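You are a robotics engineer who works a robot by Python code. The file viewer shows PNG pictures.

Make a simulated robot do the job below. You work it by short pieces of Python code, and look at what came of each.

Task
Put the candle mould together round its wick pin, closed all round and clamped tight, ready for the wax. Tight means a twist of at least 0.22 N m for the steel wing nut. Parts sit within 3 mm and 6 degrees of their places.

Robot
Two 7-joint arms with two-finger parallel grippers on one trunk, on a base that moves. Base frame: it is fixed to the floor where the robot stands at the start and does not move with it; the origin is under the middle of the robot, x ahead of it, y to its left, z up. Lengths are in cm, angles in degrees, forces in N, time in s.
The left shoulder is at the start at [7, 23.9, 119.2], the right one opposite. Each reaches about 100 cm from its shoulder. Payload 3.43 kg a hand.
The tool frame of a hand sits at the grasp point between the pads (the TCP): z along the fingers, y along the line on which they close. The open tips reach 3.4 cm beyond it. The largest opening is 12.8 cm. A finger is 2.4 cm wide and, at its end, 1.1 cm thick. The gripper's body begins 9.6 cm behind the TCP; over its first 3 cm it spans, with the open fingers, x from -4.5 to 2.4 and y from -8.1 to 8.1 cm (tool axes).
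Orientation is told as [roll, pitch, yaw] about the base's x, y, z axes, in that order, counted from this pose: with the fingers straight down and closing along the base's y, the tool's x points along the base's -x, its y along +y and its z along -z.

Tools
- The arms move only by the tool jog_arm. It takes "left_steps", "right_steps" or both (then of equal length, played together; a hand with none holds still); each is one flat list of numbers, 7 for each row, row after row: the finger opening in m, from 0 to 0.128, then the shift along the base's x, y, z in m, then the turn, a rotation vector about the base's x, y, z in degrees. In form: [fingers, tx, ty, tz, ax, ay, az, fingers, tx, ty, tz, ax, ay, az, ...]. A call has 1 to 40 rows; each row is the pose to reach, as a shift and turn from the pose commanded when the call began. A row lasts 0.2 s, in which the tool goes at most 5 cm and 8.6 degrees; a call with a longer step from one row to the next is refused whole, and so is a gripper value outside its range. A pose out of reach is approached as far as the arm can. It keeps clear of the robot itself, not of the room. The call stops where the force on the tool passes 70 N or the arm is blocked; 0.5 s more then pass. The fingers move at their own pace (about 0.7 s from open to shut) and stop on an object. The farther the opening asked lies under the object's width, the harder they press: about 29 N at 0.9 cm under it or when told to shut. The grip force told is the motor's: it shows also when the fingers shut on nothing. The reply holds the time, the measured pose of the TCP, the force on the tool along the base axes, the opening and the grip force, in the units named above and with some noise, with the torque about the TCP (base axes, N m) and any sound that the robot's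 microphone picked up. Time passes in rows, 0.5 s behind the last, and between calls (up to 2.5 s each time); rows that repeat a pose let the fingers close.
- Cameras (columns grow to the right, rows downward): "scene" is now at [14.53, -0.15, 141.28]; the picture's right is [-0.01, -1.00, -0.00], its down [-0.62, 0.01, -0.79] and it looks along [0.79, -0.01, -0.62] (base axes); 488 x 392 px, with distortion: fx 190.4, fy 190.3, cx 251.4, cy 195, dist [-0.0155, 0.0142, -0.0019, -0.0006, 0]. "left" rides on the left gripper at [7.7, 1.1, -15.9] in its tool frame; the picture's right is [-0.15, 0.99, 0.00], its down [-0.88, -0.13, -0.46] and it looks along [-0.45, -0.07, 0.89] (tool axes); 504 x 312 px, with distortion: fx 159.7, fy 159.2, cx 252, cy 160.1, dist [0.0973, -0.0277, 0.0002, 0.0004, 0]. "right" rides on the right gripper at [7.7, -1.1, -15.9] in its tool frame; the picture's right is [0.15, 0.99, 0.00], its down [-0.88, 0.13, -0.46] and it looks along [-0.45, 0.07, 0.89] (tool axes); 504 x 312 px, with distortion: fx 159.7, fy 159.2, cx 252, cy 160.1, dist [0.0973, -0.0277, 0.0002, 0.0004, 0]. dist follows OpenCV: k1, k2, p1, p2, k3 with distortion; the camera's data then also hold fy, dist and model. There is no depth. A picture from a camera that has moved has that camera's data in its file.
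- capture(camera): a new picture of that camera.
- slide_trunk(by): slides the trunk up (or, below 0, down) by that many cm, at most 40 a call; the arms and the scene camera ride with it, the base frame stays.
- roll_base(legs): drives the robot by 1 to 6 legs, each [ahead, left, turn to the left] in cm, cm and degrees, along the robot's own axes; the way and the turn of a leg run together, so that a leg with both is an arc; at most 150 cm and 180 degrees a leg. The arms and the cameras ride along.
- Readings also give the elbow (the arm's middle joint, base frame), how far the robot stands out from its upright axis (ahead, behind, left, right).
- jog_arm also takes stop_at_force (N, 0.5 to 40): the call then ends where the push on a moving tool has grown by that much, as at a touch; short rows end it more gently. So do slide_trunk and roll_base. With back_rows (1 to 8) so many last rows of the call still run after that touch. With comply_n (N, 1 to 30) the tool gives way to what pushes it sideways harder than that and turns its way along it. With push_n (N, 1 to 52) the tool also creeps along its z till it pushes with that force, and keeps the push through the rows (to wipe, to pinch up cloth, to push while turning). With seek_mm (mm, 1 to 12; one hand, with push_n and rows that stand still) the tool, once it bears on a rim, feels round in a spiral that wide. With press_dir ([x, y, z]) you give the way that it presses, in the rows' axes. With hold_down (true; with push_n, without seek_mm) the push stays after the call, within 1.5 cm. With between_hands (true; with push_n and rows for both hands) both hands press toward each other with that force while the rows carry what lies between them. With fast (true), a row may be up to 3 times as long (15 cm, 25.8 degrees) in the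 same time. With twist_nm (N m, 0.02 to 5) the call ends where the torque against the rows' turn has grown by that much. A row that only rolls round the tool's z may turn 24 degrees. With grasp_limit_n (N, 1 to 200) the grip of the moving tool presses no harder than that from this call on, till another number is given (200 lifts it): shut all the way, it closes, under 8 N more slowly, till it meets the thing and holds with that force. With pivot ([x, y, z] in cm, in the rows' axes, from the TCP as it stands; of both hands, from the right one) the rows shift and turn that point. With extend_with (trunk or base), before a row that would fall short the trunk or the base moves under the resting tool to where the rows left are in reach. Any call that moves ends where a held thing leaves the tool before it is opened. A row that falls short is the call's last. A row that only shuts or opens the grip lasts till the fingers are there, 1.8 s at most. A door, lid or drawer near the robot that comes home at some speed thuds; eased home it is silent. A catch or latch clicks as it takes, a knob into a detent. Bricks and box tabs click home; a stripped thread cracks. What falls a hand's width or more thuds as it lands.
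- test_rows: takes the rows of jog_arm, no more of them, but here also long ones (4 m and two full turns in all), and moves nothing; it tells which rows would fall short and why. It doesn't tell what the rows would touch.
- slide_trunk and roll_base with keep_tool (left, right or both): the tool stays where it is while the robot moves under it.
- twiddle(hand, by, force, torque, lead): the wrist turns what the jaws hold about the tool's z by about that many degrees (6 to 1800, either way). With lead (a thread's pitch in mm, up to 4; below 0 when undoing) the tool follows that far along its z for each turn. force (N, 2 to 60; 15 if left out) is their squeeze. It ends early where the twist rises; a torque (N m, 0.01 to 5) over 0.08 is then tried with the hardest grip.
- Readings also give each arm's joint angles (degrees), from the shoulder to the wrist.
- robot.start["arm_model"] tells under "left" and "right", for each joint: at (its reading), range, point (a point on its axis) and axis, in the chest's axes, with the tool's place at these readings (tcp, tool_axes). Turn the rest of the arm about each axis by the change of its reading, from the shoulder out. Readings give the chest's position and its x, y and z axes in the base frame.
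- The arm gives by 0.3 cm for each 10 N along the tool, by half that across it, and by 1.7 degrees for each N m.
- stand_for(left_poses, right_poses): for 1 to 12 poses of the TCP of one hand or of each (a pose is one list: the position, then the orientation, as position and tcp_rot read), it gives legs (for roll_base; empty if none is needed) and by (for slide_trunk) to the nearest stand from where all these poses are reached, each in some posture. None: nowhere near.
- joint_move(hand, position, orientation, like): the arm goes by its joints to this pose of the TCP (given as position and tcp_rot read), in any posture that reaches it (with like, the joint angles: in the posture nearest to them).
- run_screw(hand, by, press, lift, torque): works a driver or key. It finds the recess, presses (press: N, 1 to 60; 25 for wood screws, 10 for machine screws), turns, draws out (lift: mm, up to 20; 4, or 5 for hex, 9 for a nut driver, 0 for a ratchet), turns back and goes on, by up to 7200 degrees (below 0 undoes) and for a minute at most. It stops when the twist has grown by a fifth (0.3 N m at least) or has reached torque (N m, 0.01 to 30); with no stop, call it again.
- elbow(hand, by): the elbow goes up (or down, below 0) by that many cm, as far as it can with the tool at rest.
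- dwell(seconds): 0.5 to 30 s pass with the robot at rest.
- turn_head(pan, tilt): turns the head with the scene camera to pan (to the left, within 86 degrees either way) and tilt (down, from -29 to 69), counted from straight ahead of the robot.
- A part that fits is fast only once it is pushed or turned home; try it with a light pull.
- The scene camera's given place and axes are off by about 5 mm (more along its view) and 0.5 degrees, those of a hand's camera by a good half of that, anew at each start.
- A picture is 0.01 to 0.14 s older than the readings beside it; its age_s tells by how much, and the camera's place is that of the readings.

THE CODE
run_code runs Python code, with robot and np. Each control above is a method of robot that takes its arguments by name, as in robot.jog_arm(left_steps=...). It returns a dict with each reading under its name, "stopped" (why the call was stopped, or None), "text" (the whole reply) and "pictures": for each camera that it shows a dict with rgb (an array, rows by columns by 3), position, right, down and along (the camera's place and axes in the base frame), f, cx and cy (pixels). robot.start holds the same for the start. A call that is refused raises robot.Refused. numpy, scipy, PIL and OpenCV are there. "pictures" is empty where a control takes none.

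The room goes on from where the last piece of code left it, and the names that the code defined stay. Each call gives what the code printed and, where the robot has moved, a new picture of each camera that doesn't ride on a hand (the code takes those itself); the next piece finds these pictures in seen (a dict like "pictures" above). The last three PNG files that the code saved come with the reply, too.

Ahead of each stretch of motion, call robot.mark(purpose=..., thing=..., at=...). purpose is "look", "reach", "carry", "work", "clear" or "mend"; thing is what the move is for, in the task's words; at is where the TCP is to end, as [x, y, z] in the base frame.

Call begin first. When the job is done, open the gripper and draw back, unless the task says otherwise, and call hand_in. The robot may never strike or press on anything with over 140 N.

Request:
begin()

```text
The code runs in /workdir/runs/start0.
time: 0.0
left_position: [67.33, 24.04, 114.36]
left_tcp_rot: [0.0, 0.2, 0.0]
left_wrist_force: [-0.7, -0.3, -0.2]
left_moment: [0.02, 0.03, 0.0]
left_opening: 12.79
left_grasp_force: 0.1
left_joint angles: [95.3, 33.1, -67.8, 80.9, 90.4, -115.3, 48.8]
left_elbow: [44.49, 44.94, 123.66]
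right_position: [46.91, -22.71, 115.18]
right_tcp_rot: [0.1, -0.1, -0.1]
right_wrist_force: [-0.2, -1.3, 0.9]
right_moment: [0.0, -0.03, 0.0]
right_opening: 12.8
right_grasp_force: 0.0
right_joint angles: [95.2, 44.6, -61.3, 120.8, -68.9, 115.1, -98.1]
right_elbow: [39.29, -51.7, 123.67]
trunk travel left (down, up): [-67.2, 26.8]
robot x, y, heading: [0.04, -0.05, 0.0]
stands out: [73.1, 29.9, 53.3, 60.2]
chest position: [0.54, -0.04, 119.27]
chest axes: [[1.0, 0.0, -0.0044], [0.0, 1.0, 0.0002], [0.0044, -0.0002, 1.0]]
head pan, tilt: [-0.8, 38.0]
at 0 s; pictures: scene
```

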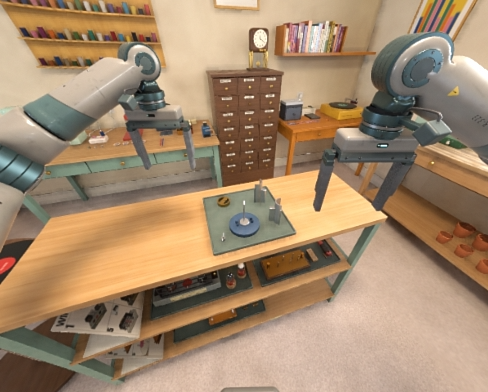

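```python
from PIL import Image
import cv2
print(robot.start.keys())
print(robot.start['arm_model'])
pics={c:robot.capture(camera=c)['pictures'][c] for c in ['scene','left','right']}
for c,p in pics.items():
    print(c,{k:v for k,v in p.items() if k!='rgb'})
def up(p,box,s,name):
    im=Image.fromarray(p['rgb']).crop(box); im=im.resize((int(im.width*s),int(im.height*s)),Image.BICUBIC); im.save(name)
up(pics['scene'],(190,165,310,265),9,'a.png')
up(pics['left'],(0,0,504,312),2.5,'b.png')
up(pics['right'],(0,0,504,312),2.5,'c.png')
```

```text
dict_keys(['stopped', 'text', 'time', 'left_position', 'left_tcp_rot', 'left_wrist_force', 'left_moment', 'left_opening', 'left_grasp_force', 'left_joint angles', 'left_elbow', 'right_position', 'right_tcp_rot', 'right_wrist_force', 'right_moment', 'right_opening', 'right_grasp_force', 'right_joint angles', 'right_elbow', 'trunk travel left (down, up)', 'robot x, y, heading', 'stands out', 'chest position', 'chest axes', 'head pan, tilt', 'pictures', 'arm_model'])
{'left': {'at': [95.28, 33.06, -67.81, 80.87, 90.42, -115.32, 48.79], 'range': [[-66.0, 170.0], [-23.0, 147.0], [-147.0, 147.0], [2.0, 144.0], [-164.0, 164.0], [-115.0, 115.0], [-172.0, 172.0]], 'point': [[6.48, 16.35, 0.06], [6.48, 23.96, 0.06], [17.2, 30.98, 1.1], [43.74, 44.8, 4.9], [52.57, 39.64, 9.6], [66.14, 24.09, 19.49], [66.18, 24.09, 13.99]], 'axis': [[0.0, -1.0, 0.0002], [-0.0964, 0.0002, 0.9953], [-0.8342, -0.5456, -0.0807], [0.2943, -0.3167, -0.9017], [-0.5929, 0.6795, -0.4322], [-0.7517, -0.6595, -0.0056], [-0.0075, 0.0, 1.0]], 'slides': [False, False, False, False, False, False, False], 'tcp': [66.32, 24.09, -4.11], 'tool_axes': [[-1.0, -0.0008, -0.0075], [-0.0008, 1.0, 0.0], [0.0075, 0.0, -1.0]]}, 'right': {'at': [95.18, 44.61, -61.27, 120.78, -68.92, 115.1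, -98.08], 'range': [[-66.0, 170.0], [-23.0, 147.0], [-147.0, 147.0], [2.0, 144.0], [-164.0, 164.0], [-115.0, 115.0], [-172.0, 172.0]], 'point': [[6.48, -16.31, 0.07], [6.48, -23.92, 0.07], [15.59, -32.95, 0.94], [38.69, -51.97, 4.71], [42.97, -43.25, 10.39], [45.83, -22.74, 20.15], [45.88, -22.73, 14.65]], 'axis': [[0.0, -1.0, 0.0002], [0.0946, -0.0002, -0.9955], [0.7087, -0.7022, 0.0675], [-0.419, -0.342, 0.8411], [0.1249, 0.8958, 0.4265], [-0.9899, 0.1418, -0.0079], [0.0081, 0.0014, -1.0]], 'slides': [False, False, False, False, False, False, False], 'tcp': [46.02, -22.71, -3.45], 'tool_axes': [[-1.0, 0.0012, -0.0081], [0.0012, 1.0, 0.0014], [0.0081, 0.0014, -1.0]]}}
scene {'position': array([ 14.53,  -0.15, 141.28]), 'right': array([-1.400e-02, -9.999e-01, -1.000e-04]), 'down': array([-0.6191,  0.0087, -0.7853]), 'along': array([ 0.7852, -0.0109, -0.6192]), 'f': 190.4, 'cx': 251.4, 'cy': 195.0, 'fy': 190.3, 'dist': array([-0.0155,  0.0142, -0.0019, -0.0006,  0.    ]), 'model': 'radial', 'age_s': 0.041}
left {'position': array([ 59.59,  25.17, 130.19]), 'right': array([ 1.448e-01,  9.894e-01, -3.000e-04]), 'down': array([ 0.8815, -0.129 ,  0.4543]), 'along': array([ 0.4494, -0.0661, -0.8909]), 'f': 159.7, 'cx': 252.0, 'cy': 160.1, 'fy': 159.2, 'dist': array([ 0.0973, -0.0277,  0.0002,  0.0004,  0.    ]), 'model': 'radial', 'age_s': 0.043}
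right {'position': array([ 39.24, -23.71, 131.22]), 'right': array([-1.445e-01,  9.895e-01,  9.000e-04]), 'down': array([0.8807, 0.1282, 0.456 ]), 'along': array([ 0.4511,  0.0666, -0.89  ]), 'f': 159.7, 'cx': 252.0, 'cy': 160.1, 'fy': 159.2, 'dist': array([ 0.0973, -0.0277,  0.0002,  0.0004,  0.    ]), 'model': 'radial', 'age_s': 0.016}
at 0 s; pictures: a.png, b.png, c.png
```

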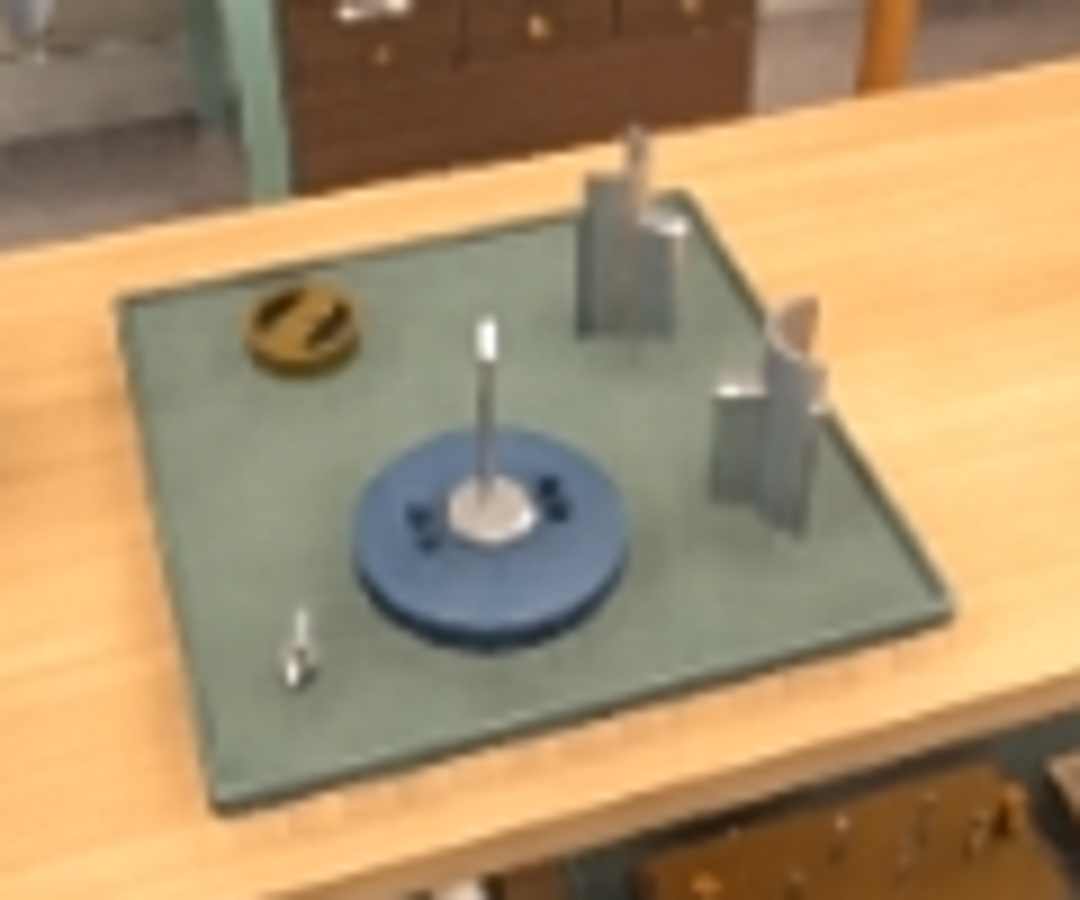

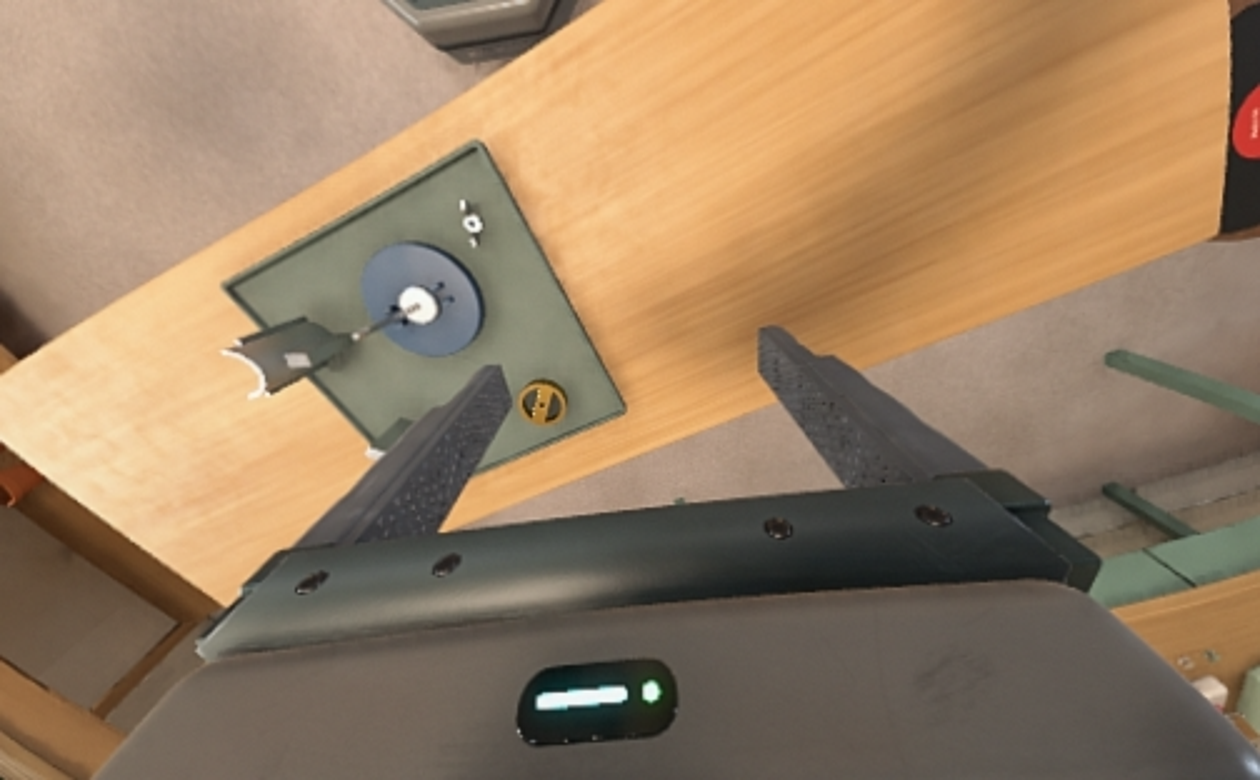

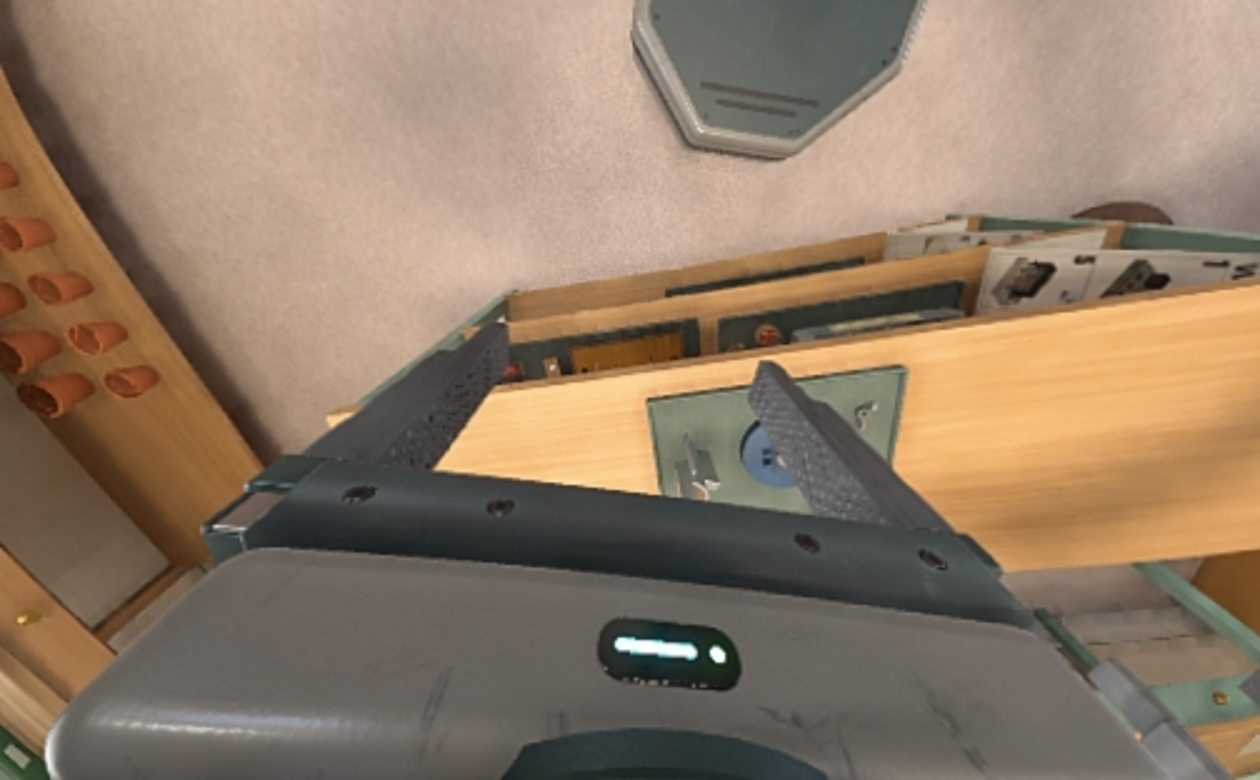

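```python
def cap(c,n=6):
    ps=[robot.capture(camera=c)['pictures'][c] for _ in range(n)]
    p=dict(ps[-1]); p['rgb']=np.clip(np.mean([q['rgb'].astype(float) for q in ps],0)+.5,0,255).astype(np.uint8)
    for k in ['position','right','down','along']: p[k]=np.mean([q[k] for q in ps],0)
    return p
from PIL import ImageDraw
def up(p,box,s,name,pts=None,grid=True,gamma=1.0,lines=None):
    rgb=p['rgb']
    if gamma!=1: rgb=(255*(rgb/255.)**gamma).astype(np.uint8)
    im=Image.fromarray(rgb).crop(box); im=im.resize((int(im.width*s),int(im.height*s)),Image.LANCZOS)
    d=ImageDraw.Draw(im)
    if grid:
        st=10 if (box[2]-box[0])<200 else 50
        for u in range((box[0]//st+1)*st,box[2],st):
            x=(u-box[0]+.5)*s; d.line([x,0,x,8],fill='red'); d.text((x+2,8),str(u),fill='red')
        for v in range((box[1]//st+1)*st,box[3],st):
            y=(v-box[1]+.5)*s; d.line([0,y,8,y],fill='red'); d.text((10,y-5),str(v),fill='red')
    if pts is not None:
        for u,v in pts:
            x=(u-box[0]+.5)*s;y=(v-box[1]+.5)*s; d.ellipse([x-1.5,y-1.5,x+1.5,y+1.5],fill='red')
    if lines is not None:
        for L in lines:
            d.line([((u-box[0]+.5)*s,(v-box[1]+.5)*s) for u,v in L],fill='red',width=1)
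    im.save(name)
def Rm(p):
    R=np.array([p['right'],p['down'],p['along']]); U,_,V=np.linalg.svd(R); return U@V
def K(p): return np.array([[p['f'],0,p['cx']],[0,p['fy'],p['cy']],[0,0,1.]])
def ray(p,u,v):
    n=cv2.undistortPointsIter(np.array([[[u,v]]],float),K(p),np.array(p['dist']),None,None,(3,100,1e-9))[0,0]
    d=Rm(p).T@np.array([n[0],n[1],1]); return d/np.linalg.norm(d)
def proj(p,X):
    X=np.atleast_2d(np.array(X,float)); c=(X-p['position'])@Rm(p).T
    return cv2.projectPoints(c,np.zeros(3),np.zeros(3),K(p),np.array(p['dist']))[0][:,0]
def onz(p,u,v,z):
    d=ray(p,u,v); return p['position']+d*(z-p['position'][2])/d[2]
def tri(obs):
    A=np.zeros((3,3));b=np.zeros(3)
    for p,u,v in obs:
        d=ray(p,u,v);M=np.eye(3)-np.outer(d,d);A+=M;b+=M@p['position']
    X=np.linalg.solve(A,b)
    return X,[np.round(proj(p,X)[0]-[u,v],2) for p,u,v in obs]
np.set_printoptions(precision=2,suppress=True)
S0=cap('scene',10);L0=cap('left',10);R0=cap('right',10)
up(S0,(200,172,300,258),11,'a.png')
up(L0,(80,50,260,200),7,'b.png')
up(R0,(250,140,370,215),10,'c.png')
```

```text
at 0 s; pictures: a.png, b.png, c.png
```

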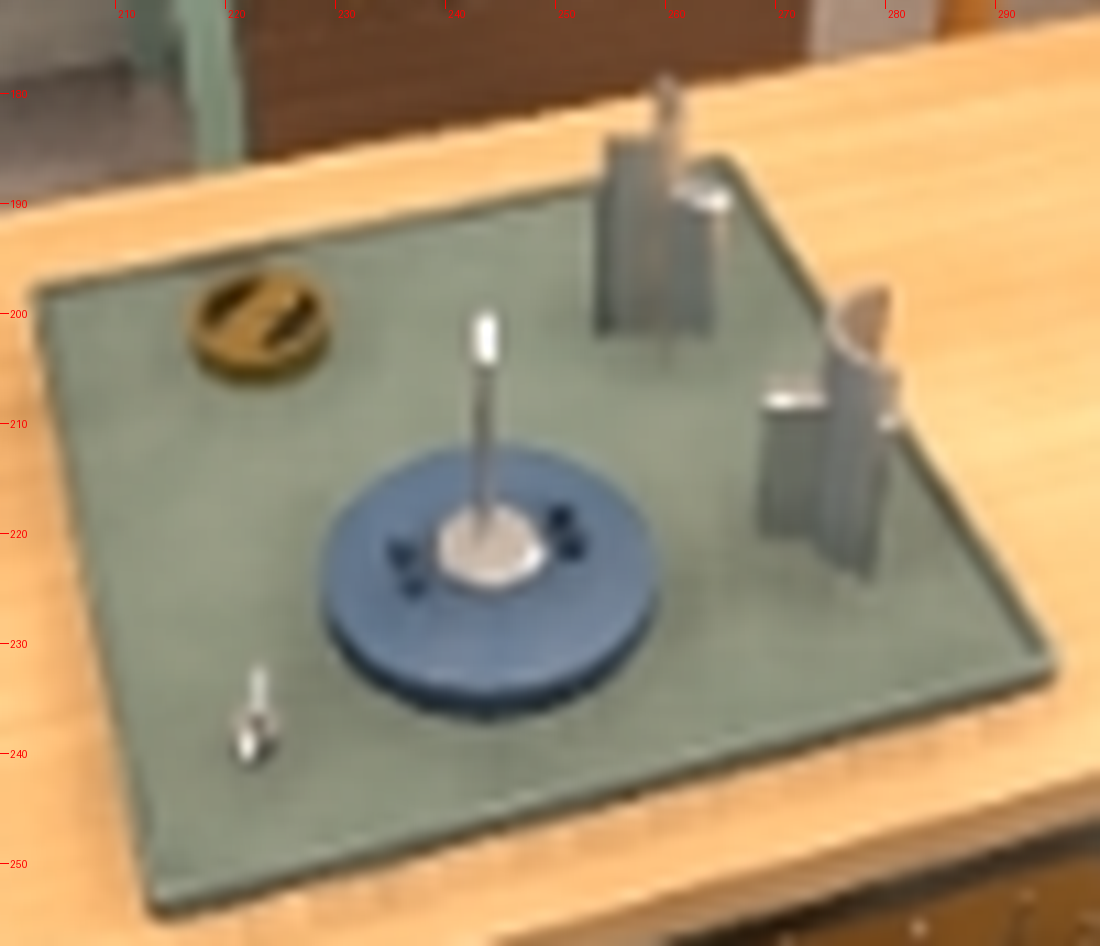

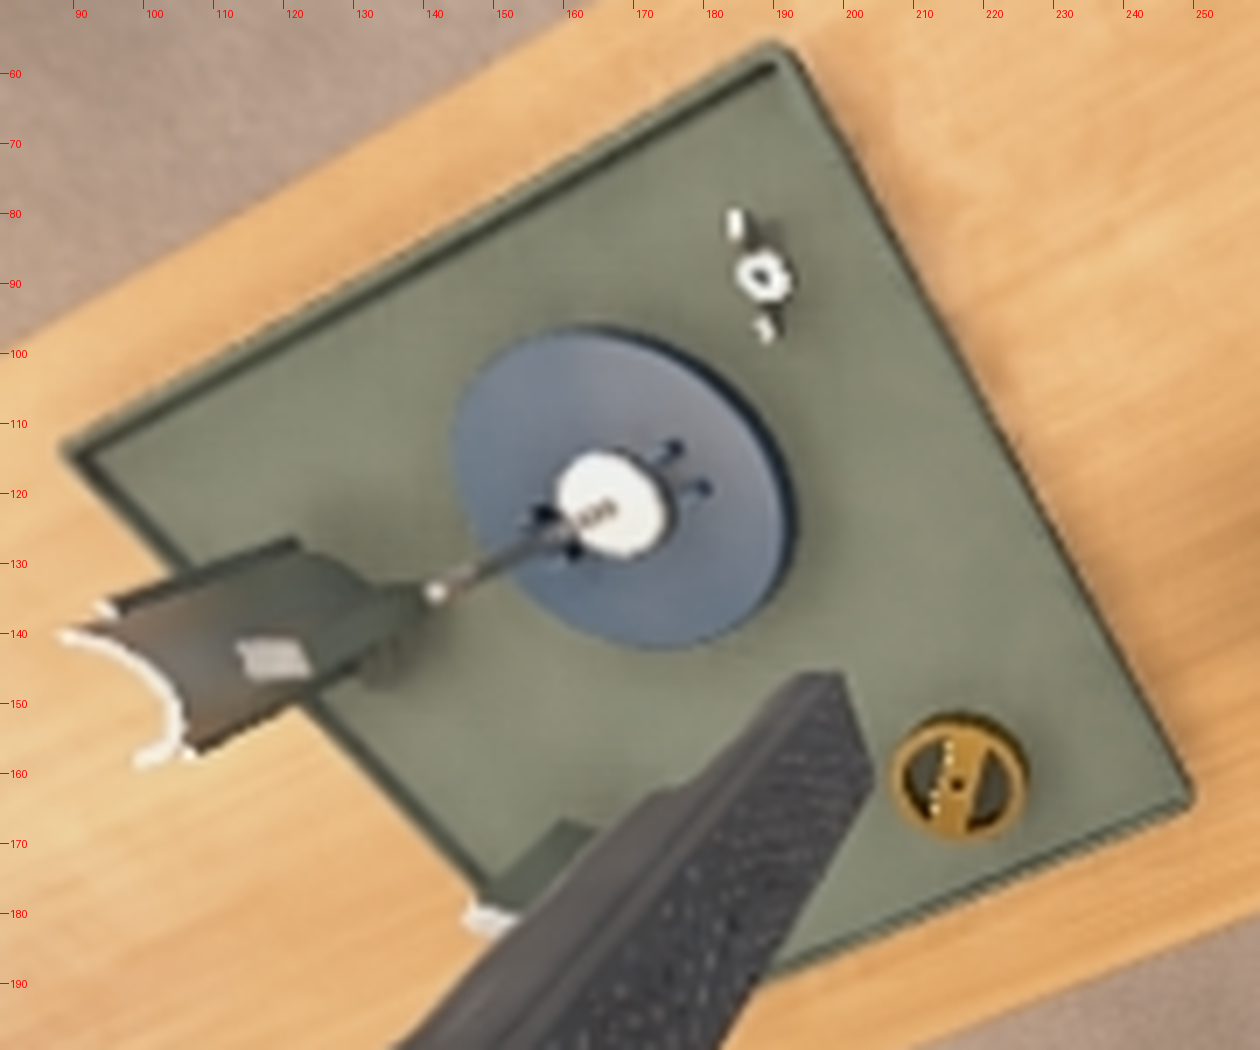

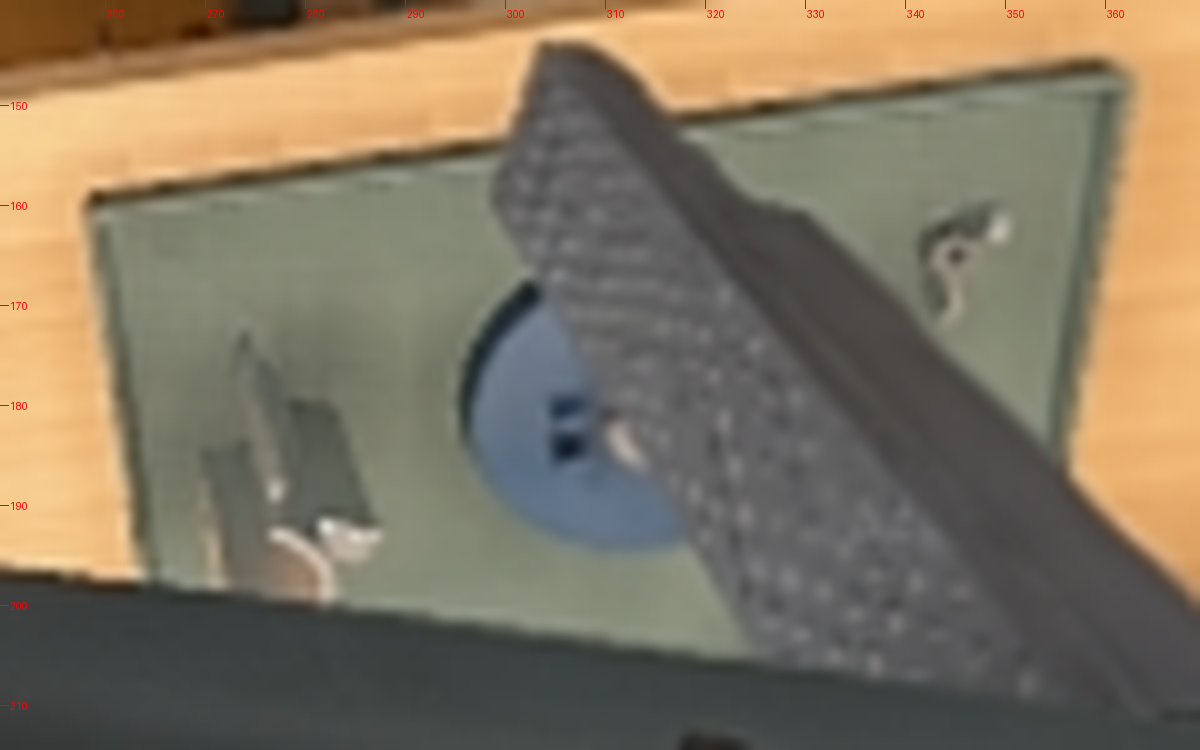

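```python
def cv_(p,box,s):
    return lambda x,y:(p,box[0]+x/s-.5,box[1]+y/s-.5)
s_=cv_(S0,(200,172),11);l_=cv_(L0,(80,50),7);r_=cv_(R0,(250,140),10)
F={'nl':[s_(152,905),l_(778,40),r_(1130,70)],'nr':[s_(1055,662),l_(58,448),r_(88,205)],'fl':[s_(32,290),l_(1195,800)],
'pin':[s_(486,318),l_(436,592)],'boss':[s_(488,541),l_(612,503)],'cap':[s_(258,315),l_(957,783)],'nut':[s_(255,722),l_(762,276),r_(955,255)],
'hA':[s_(797,395),l_(273,657),r_(348,540)],'Atop1':[s_(868,362),l_(62,635),r_(275,535)],'Atop2':[s_(886,288),l_(138,762)],
'Afl1':[s_(888,420),l_(105,608),r_(276,490)],'Afl1b':[s_(868,582),l_(298,542),r_(245,332)],
'p1':[s_(413,585),l_(674,447)],'p2':[s_(402,552),l_(702,488)],'p3':[s_(571,546),l_(545,515),r_(568,408)],'p4':[s_(560,516),l_(573,552),r_(568,446)],'hB':[s_(710,198),l_(485,918)]}
for k,o in F.items(): print(k,*tri(o))
```

```text
nl [53.36 12.04 85.11] [array([ 0.98, -0.04]), array([ 0.87, -0.59]), array([0.47, 0.31])]
nr [ 62.5  -18.02  85.29] [array([1.04, 0.23]), array([ 0.83, -0.61]), array([0.58, 0.93])]
fl [82.92 21.31 86.05] [array([ 0.35, -0.26]), array([ 0.43, -0.45])]
pin [66.67  1.76 97.91] [array([ 0.31, -0.38]), array([ 0.65, -0.64])]
boss [66.56  1.96 87.68] [array([ 0.26, -0.26]), array([ 0.39, -0.4 ])]
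cap [79.97 11.43 87.13] [array([ 0.42, -0.41]), array([ 0.57, -0.66])]
nut [59.95  9.36 85.72] [array([1.17, 0.18]), array([ 0.95, -0.43]), array([0.79, 0.56])]
hA [69.52 -9.11 91.72] [array([ 0.52, -0.09]), array([ 0.76, -0.76]), array([0.18, 0.56])]
Atop1 [ 67.34 -11.76  94.92] [array([2.41, 0.35]), array([ 2.48, -0.19]), array([2.18, 1.17])]
Atop2 [ 71.57 -12.12  95.08] [array([ 0.28, -0.47]), array([ 0.78, -0.73])]
Afl1 [ 66.91 -12.02  93.05] [array([ 0.96, -0.4 ]), array([ 1.44, -0.75]), array([0.55, 0.28])]
Afl1b [ 66.9  -11.98  84.71] [array([0.65, 0.21]), array([ 0.6 , -0.88]), array([0.2, 1. ])]
p1 [65.01  4.59 87.08] [array([ 0.2 , -0.18]), array([ 0.28, -0.29])]
p2 [66.56  5.06 87.11] [array([ 0.18, -0.17]), array([ 0.26, -0.26])]
p3 [66.92 -1.2  86.65] [array([0.81, 0.37]), array([ 0.57, -0.14]), array([0.67, 0.66])]
p4 [68.41 -0.79 86.66] [array([0.71, 0.39]), array([ 0.47, -0.14]), array([0.59, 0.67])]
hB [80.86 -6.64 92.12] [array([ 0.18, -0.3 ]), array([ 0.4 , -0.47])]
at 0 s; pictures: none, as the robot has not moved
```

```python
from scipy.spatial.transform import Rotation as Rot
for rp in ([[69.5,-8.5,93,0,0,90],[70,3,104,0,0,17],[80.5,-7,93,0,0,60],[63.3,1,95,0,0,17]],[[80.5,-7,93,0,0,60],[80.5,-7,100,0,0,60]]):
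    r=robot.stand_for(right_poses=rp,left_poses=[[80,11.4,88.5,0,0,0],[66.6,1.9,103,0,0,0],[60,9.4,88.5,0,0,0]]); print(r['text'] if isinstance(r,dict) else r)
# table edge and robot base front
for uv in [(0,330),(100,304),(200,275),(300,246),(386,219)]: print(onz(S0,*uv,84.5))
for uv in [(0,150),(100,95),(240,0)]: print(onz(L0,*uv,84.5))
for uv in [(277,60),(313,63),(360,30),(253,17)]: print(onz(R0,*uv,5),onz(R0,*uv,20))
up(S0,(0,0,488,392),2.5,'a.png')
```

```text
legs: [[15.0, 0.0, 0.0]]
by: 0.0
legs: [[15.0, 0.0, 0.0]]
by: 0.0
[32.8  62.14 84.5 ]
[37.82 41.76 84.5 ]
[46.01 15.59 84.5 ]
[ 56.58 -18.25  84.5 ]
[ 69.46 -57.04  84.5 ]
[ 68.83 -49.78  84.5 ]
[ 58.81 -13.45  84.5 ]
[45.96 24.67 84.5 ]
[27.73 -8.75  5.  ] [ 29.1  -10.53  20.  ]
[26.33 14.97  5.  ] [27.86 10.38 20.  ]
[ 7.27 36.86  5.  ] [11.07 29.67 20.  ]
[  9.64 -27.36   5.  ] [ 13.16 -26.92  20.  ]
at 0 s; pictures: scene, a.png
```

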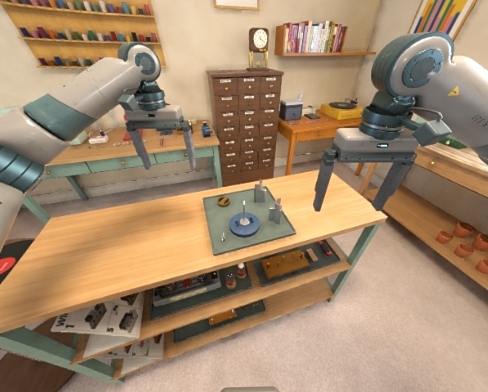

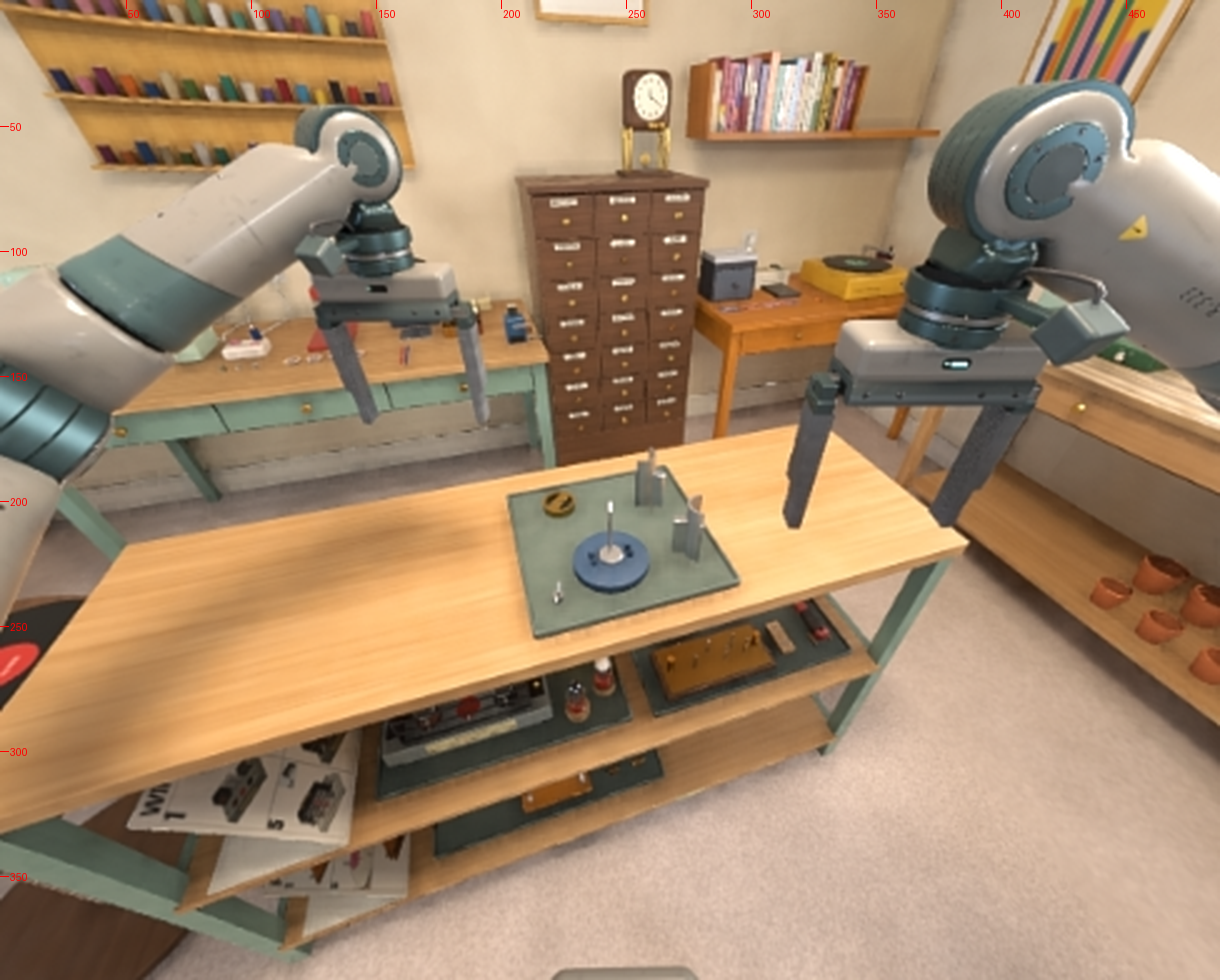

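```python
robot.mark(purpose='reach',thing='mould half',at=[76.3,11,114.4])
r=robot.roll_base(legs=[[9,-13,0]]); print(r['text'])
def cap(c,n=6):
    rs=[robot.capture(camera=c) for _ in range(n)]
    ps=[r['pictures'][c] for r in rs]
    p=dict(ps[-1]); p['f32']=np.mean([q['rgb'].astype(np.float32) for q in ps],0); p['rgb']=np.clip(p['f32']+.5,0,255).astype(np.uint8)
    for k in ['position','right','down','along']: p[k]=np.mean([q[k] for q in ps],0)
    p['sd']=np.std([q['position'] for q in ps],0); p['last']=rs[-1]
    return p
S1=cap('scene',10);L1=cap('left',10)
print(L1['last']['text'],L1['sd'])
up(L1,(0,0,504,312),2.5,'a.png')
up(L1,(120,20,300,190),7,'b.png')
up(S1,(150,180,280,290),9,'c.png')
```

```text
time: 2.2
left_position: [76.15, 11.25, 114.5]
left_tcp_rot: [0.0, 0.2, 0.1]
left_wrist_force: [0.3, 1.2, -0.1]
left_moment: [-0.02, -0.04, 0.0]
left_opening: 12.79
left_grasp_force: 0.0
left_joint angles: [95.3, 33.1, -67.8, 80.9, 90.4, -115.4, 48.8]
left_elbow: [53.07, 31.8, 123.69]
right_position: [55.94, -35.6, 115.39]
right_tcp_rot: [0.1, 0.0, 0.0]
right_wrist_force: [-1.0, -0.5, 0.0]
right_moment: [0.0, 0.0, -0.01]
right_opening: 12.8
right_grasp_force: 0.0
right_joint angles: [95.2, 44.6, -61.3, 120.8, -68.9, 115.1, -98.1]
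right_elbow: [48.13, -64.71, 123.52]
trunk travel left (down, up): [-67.2, 26.8]
robot x, y, heading: [8.98, -12.9, 0.1]
stands out: [73.1, 29.9, 53.4, 60.2]
chest position: [9.39, -12.93, 119.19]
chest axes: [[1.0, 0.0011, -0.004], [-0.0011, 1.0, -0.0002], [0.004, 0.0002, 1.0]]
head pan, tilt: [-0.8, 38.0]
taken [0. 0. 0.]
at 2 s; pictures: scene, a.png, b.png, c.png
```

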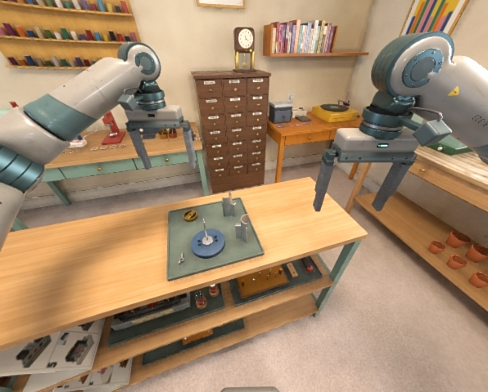

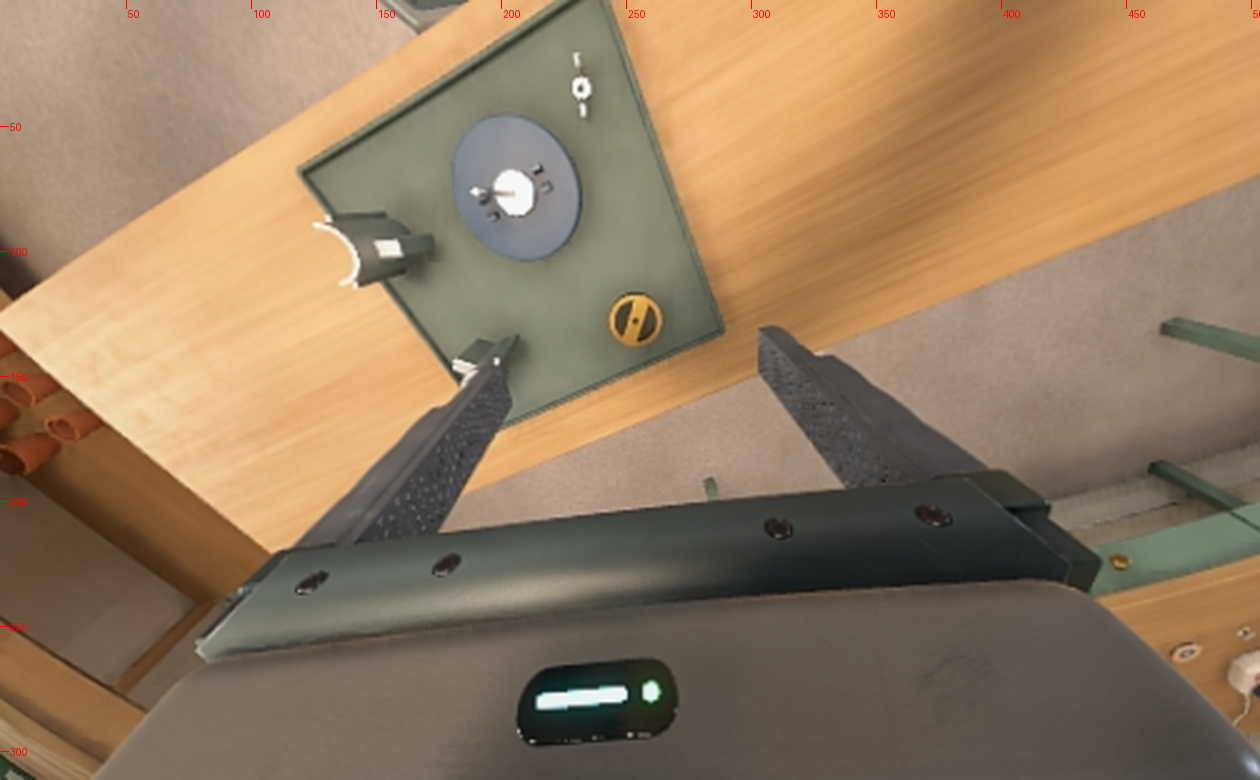

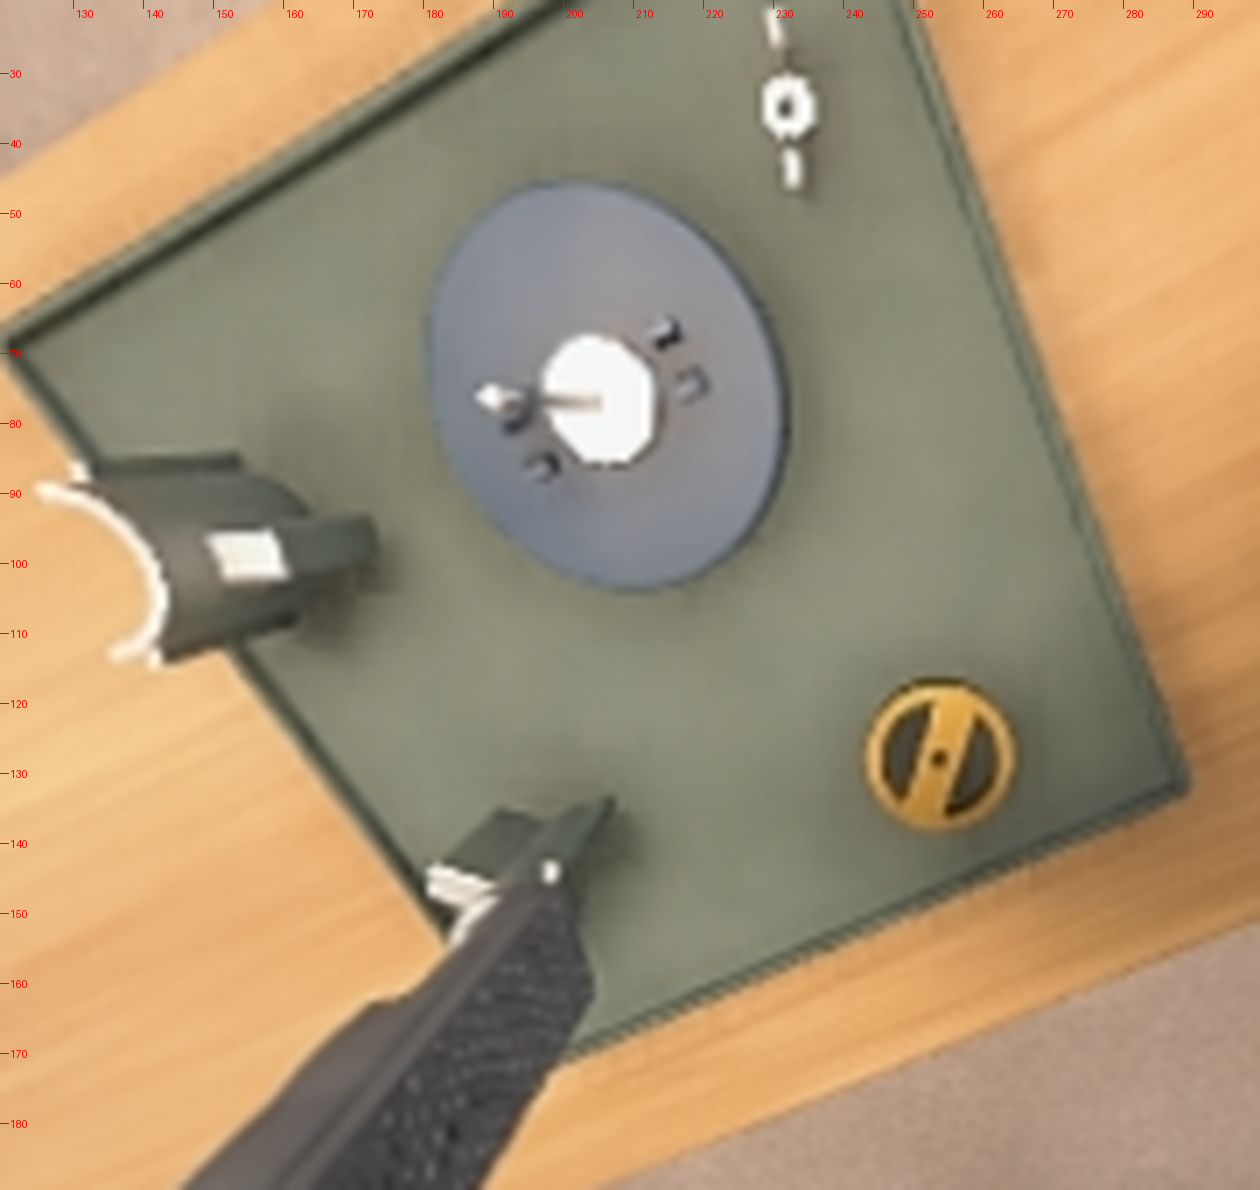

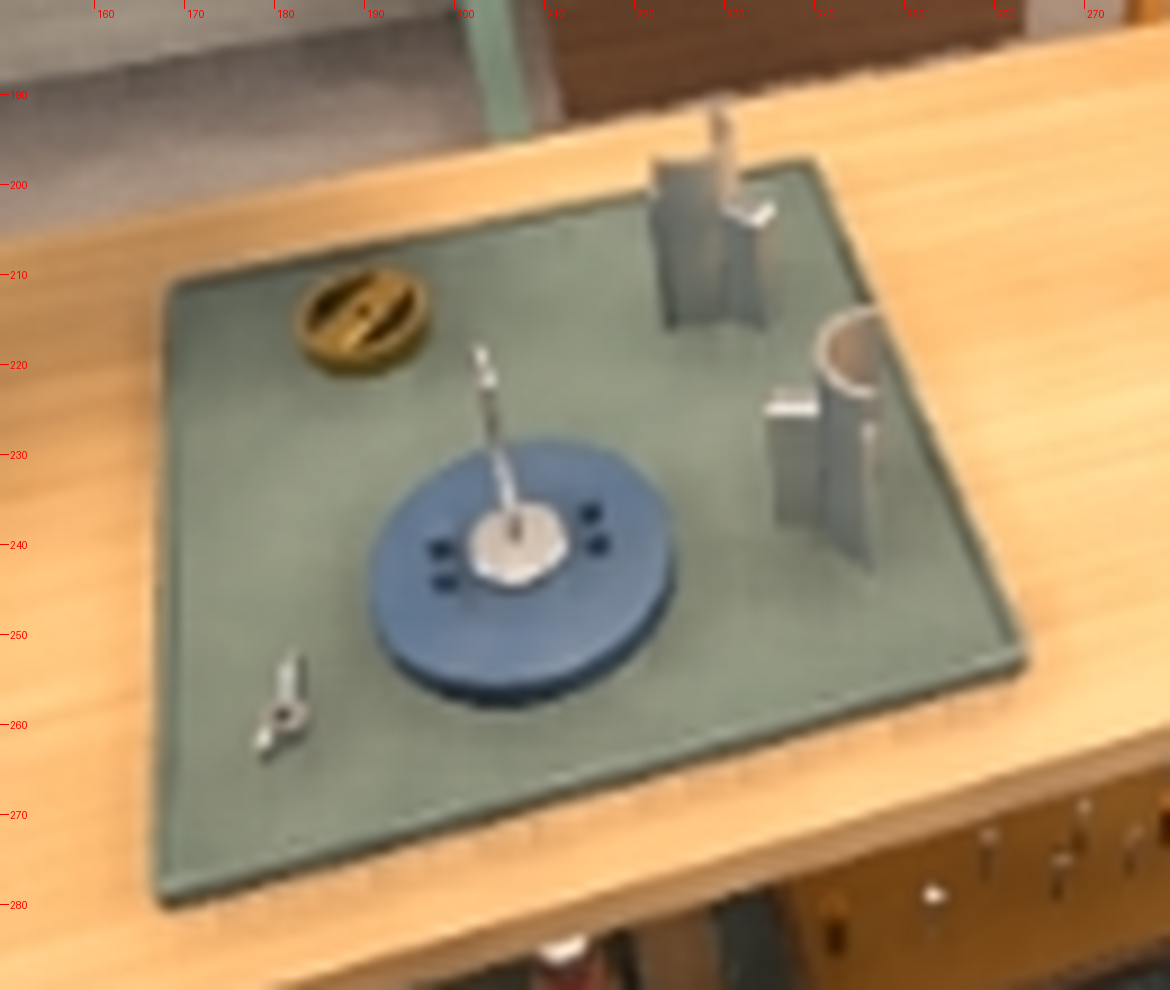

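```python
l1=cv_(L1,(120,20),7);s1=cv_(S1,(150,180),9)
F={'pin':[l_(436,592),l1(489,397),s1(479,351)],'boss':[l_(612,503),l1(599,399),s1(517,541)],'cap':[l_(957,783),l1(939,758),s1(363,311)],'nut':[l_(762,276),l1(786,106),s1(283,714)],
'hA':[l_(273,657),l1(248,555),s1(792,403)],'Afl1':[l_(105,608),l1(79,472),s1(869,428)],'Afl2':[l_(189,753),l1(153,659)],'Afl1b':[l_(298,542),l1(241,460),s1(872,570)],
'p1':[l_(674,447),l1(664,331),s1(445,583)],'p2':[l_(700,488),l1(692,383),s1(441,550)],'p3':[l_(545,515),l1(514,417),s1(598,545)],'p4':[l_(573,552),l1(543,467),s1(590,513)],'Bfl':[l1(551,871),s1(654,188)]}
for k,o in F.items(): print(k,*tri(o[:2]),'|',tri(o)[0])
def rect(p,c,half,z,name=None,s=None,gamma=1,pts=None,ret=False):
    N=900; s=N/(2*half)
    ii,jj=np.mgrid[0:N,0:N]
    X=np.stack([c[0]+half-(ii+.5)/s,c[1]+half-(jj+.5)/s,np.full(ii.shape,z)],-1).reshape(-1,3)
    cc=(X-p['position'])@Rm(p).T; x=cc[:,0]/cc[:,2];y=cc[:,1]/cc[:,2];r2=x*x+y*y;k1,k2,p1,p2,k3=p['dist']
    g=1+k1*r2+k2*r2*r2; u=p['f']*(x*g+2*p1*x*y+p2*(r2+2*x*x))+p['cx']; v=p['fy']*(y*g+p1*(r2+2*y*y)+2*p2*x*y)+p['cy']
    im=cv2.remap(p['rgb'],u.reshape(N,N).astype(np.float32),v.reshape(N,N).astype(np.float32),cv2.INTER_CUBIC)
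    if gamma!=1: im=(255*(im/255.)**gamma).astype(np.uint8)
    im=Image.fromarray(im);d=ImageDraw.Draw(im)
    for a in range(int(np.ceil(c[0]-half)),int(c[0]+half)+1):
        yy=(c[0]+half-a)*s; d.text((2,yy-5),str(a),fill='red')
        for b in range(int(np.ceil(c[1]-half)),int(np.floor(c[1]+half))+1):
            xx=(c[1]+half-b)*s; d.line([xx-2,yy,xx+2,yy],fill='red');d.line([xx,yy-2,xx,yy+2],fill='red'); d.text((xx,2),str(b),fill='red')
    if pts is not None:
        for q in pts:
            yy=(c[0]+half-q[0])*s;xx=(c[1]+half-q[1])*s; d.ellipse([xx-1,yy-1,xx+1,yy+1],fill='blue')
    if name: im.save(name)
    return im
rect(L1,(69.5,-10.5),4,91.8,'a.png');rect(L1,(69.5,-10.5),4,95,'b.png');rect(L1,(66.6,1.9),7,87.2,'c.png')
print(L1['position'],L0['position'],L1['last'].keys())
```

```text
pin [66.81  1.56 97.86] [array([0.16, 0.09]), array([-0.15, -0.15])] | [66.73  1.72 97.95]
boss [66.78  1.53 87.09] [array([0.18, 0.13]), array([-0.18, -0.18])] | [66.66  1.82 87.49]
cap [80.46 11.08 86.64] [array([0.16, 0.17]), array([-0.17, -0.19])] | [80.26 11.24 86.95]
nut [60.05  9.22 85.97] [array([0.17, 0.16]), array([-0.16, -0.22])] | [59.95  9.39 86.09]
hA [69.75 -9.36 91.67] [array([0.35, 0.17]), array([-0.35, -0.25])] | [69.62 -8.96 92.06]
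Afl1 [ 67.04 -12.18  93.23] [array([0.36, 0.15]), array([-0.36, -0.24])] | [ 66.98 -11.94  93.41]
Afl2 [ 72.3  -12.64  93.15] [array([-0.01, -0.  ]), array([0.01, 0.01])] | [ 72.3  -12.64  93.15]
Afl1b [ 67.05 -11.87  85.16] [array([0.11, 0.06]), array([-0.11, -0.08])] | [ 67.01 -11.92  84.96]
p1 [65.19  4.03 86.11] [array([-0.03, -0.02]), array([0.03, 0.03])] | [65.09  4.41 86.89]
p2 [66.73  4.62 86.49] [array([0.08, 0.07]), array([-0.08, -0.09])] | [66.62  4.89 86.97]
p3 [66.98 -1.65 86.22] [array([-0.16, -0.1 ]), array([0.15, 0.14])] | [66.87 -1.22 86.89]
p4 [68.53 -1.2  86.19] [array([0.02, 0.01]), array([-0.02, -0.02])] | [68.38 -0.72 87.01]
Bfl [80.58 -2.45 93.71] [array([ 0.18, -0.19]), array([ 0.12, -0.11])] | [80.58 -2.45 93.71]
[ 68.4   12.41 130.27] [ 59.59  25.17 130.19] dict_keys(['stopped', 'text', 'taken', 'pictures'])
at 2 s; pictures: a.png, b.png, c.png
```

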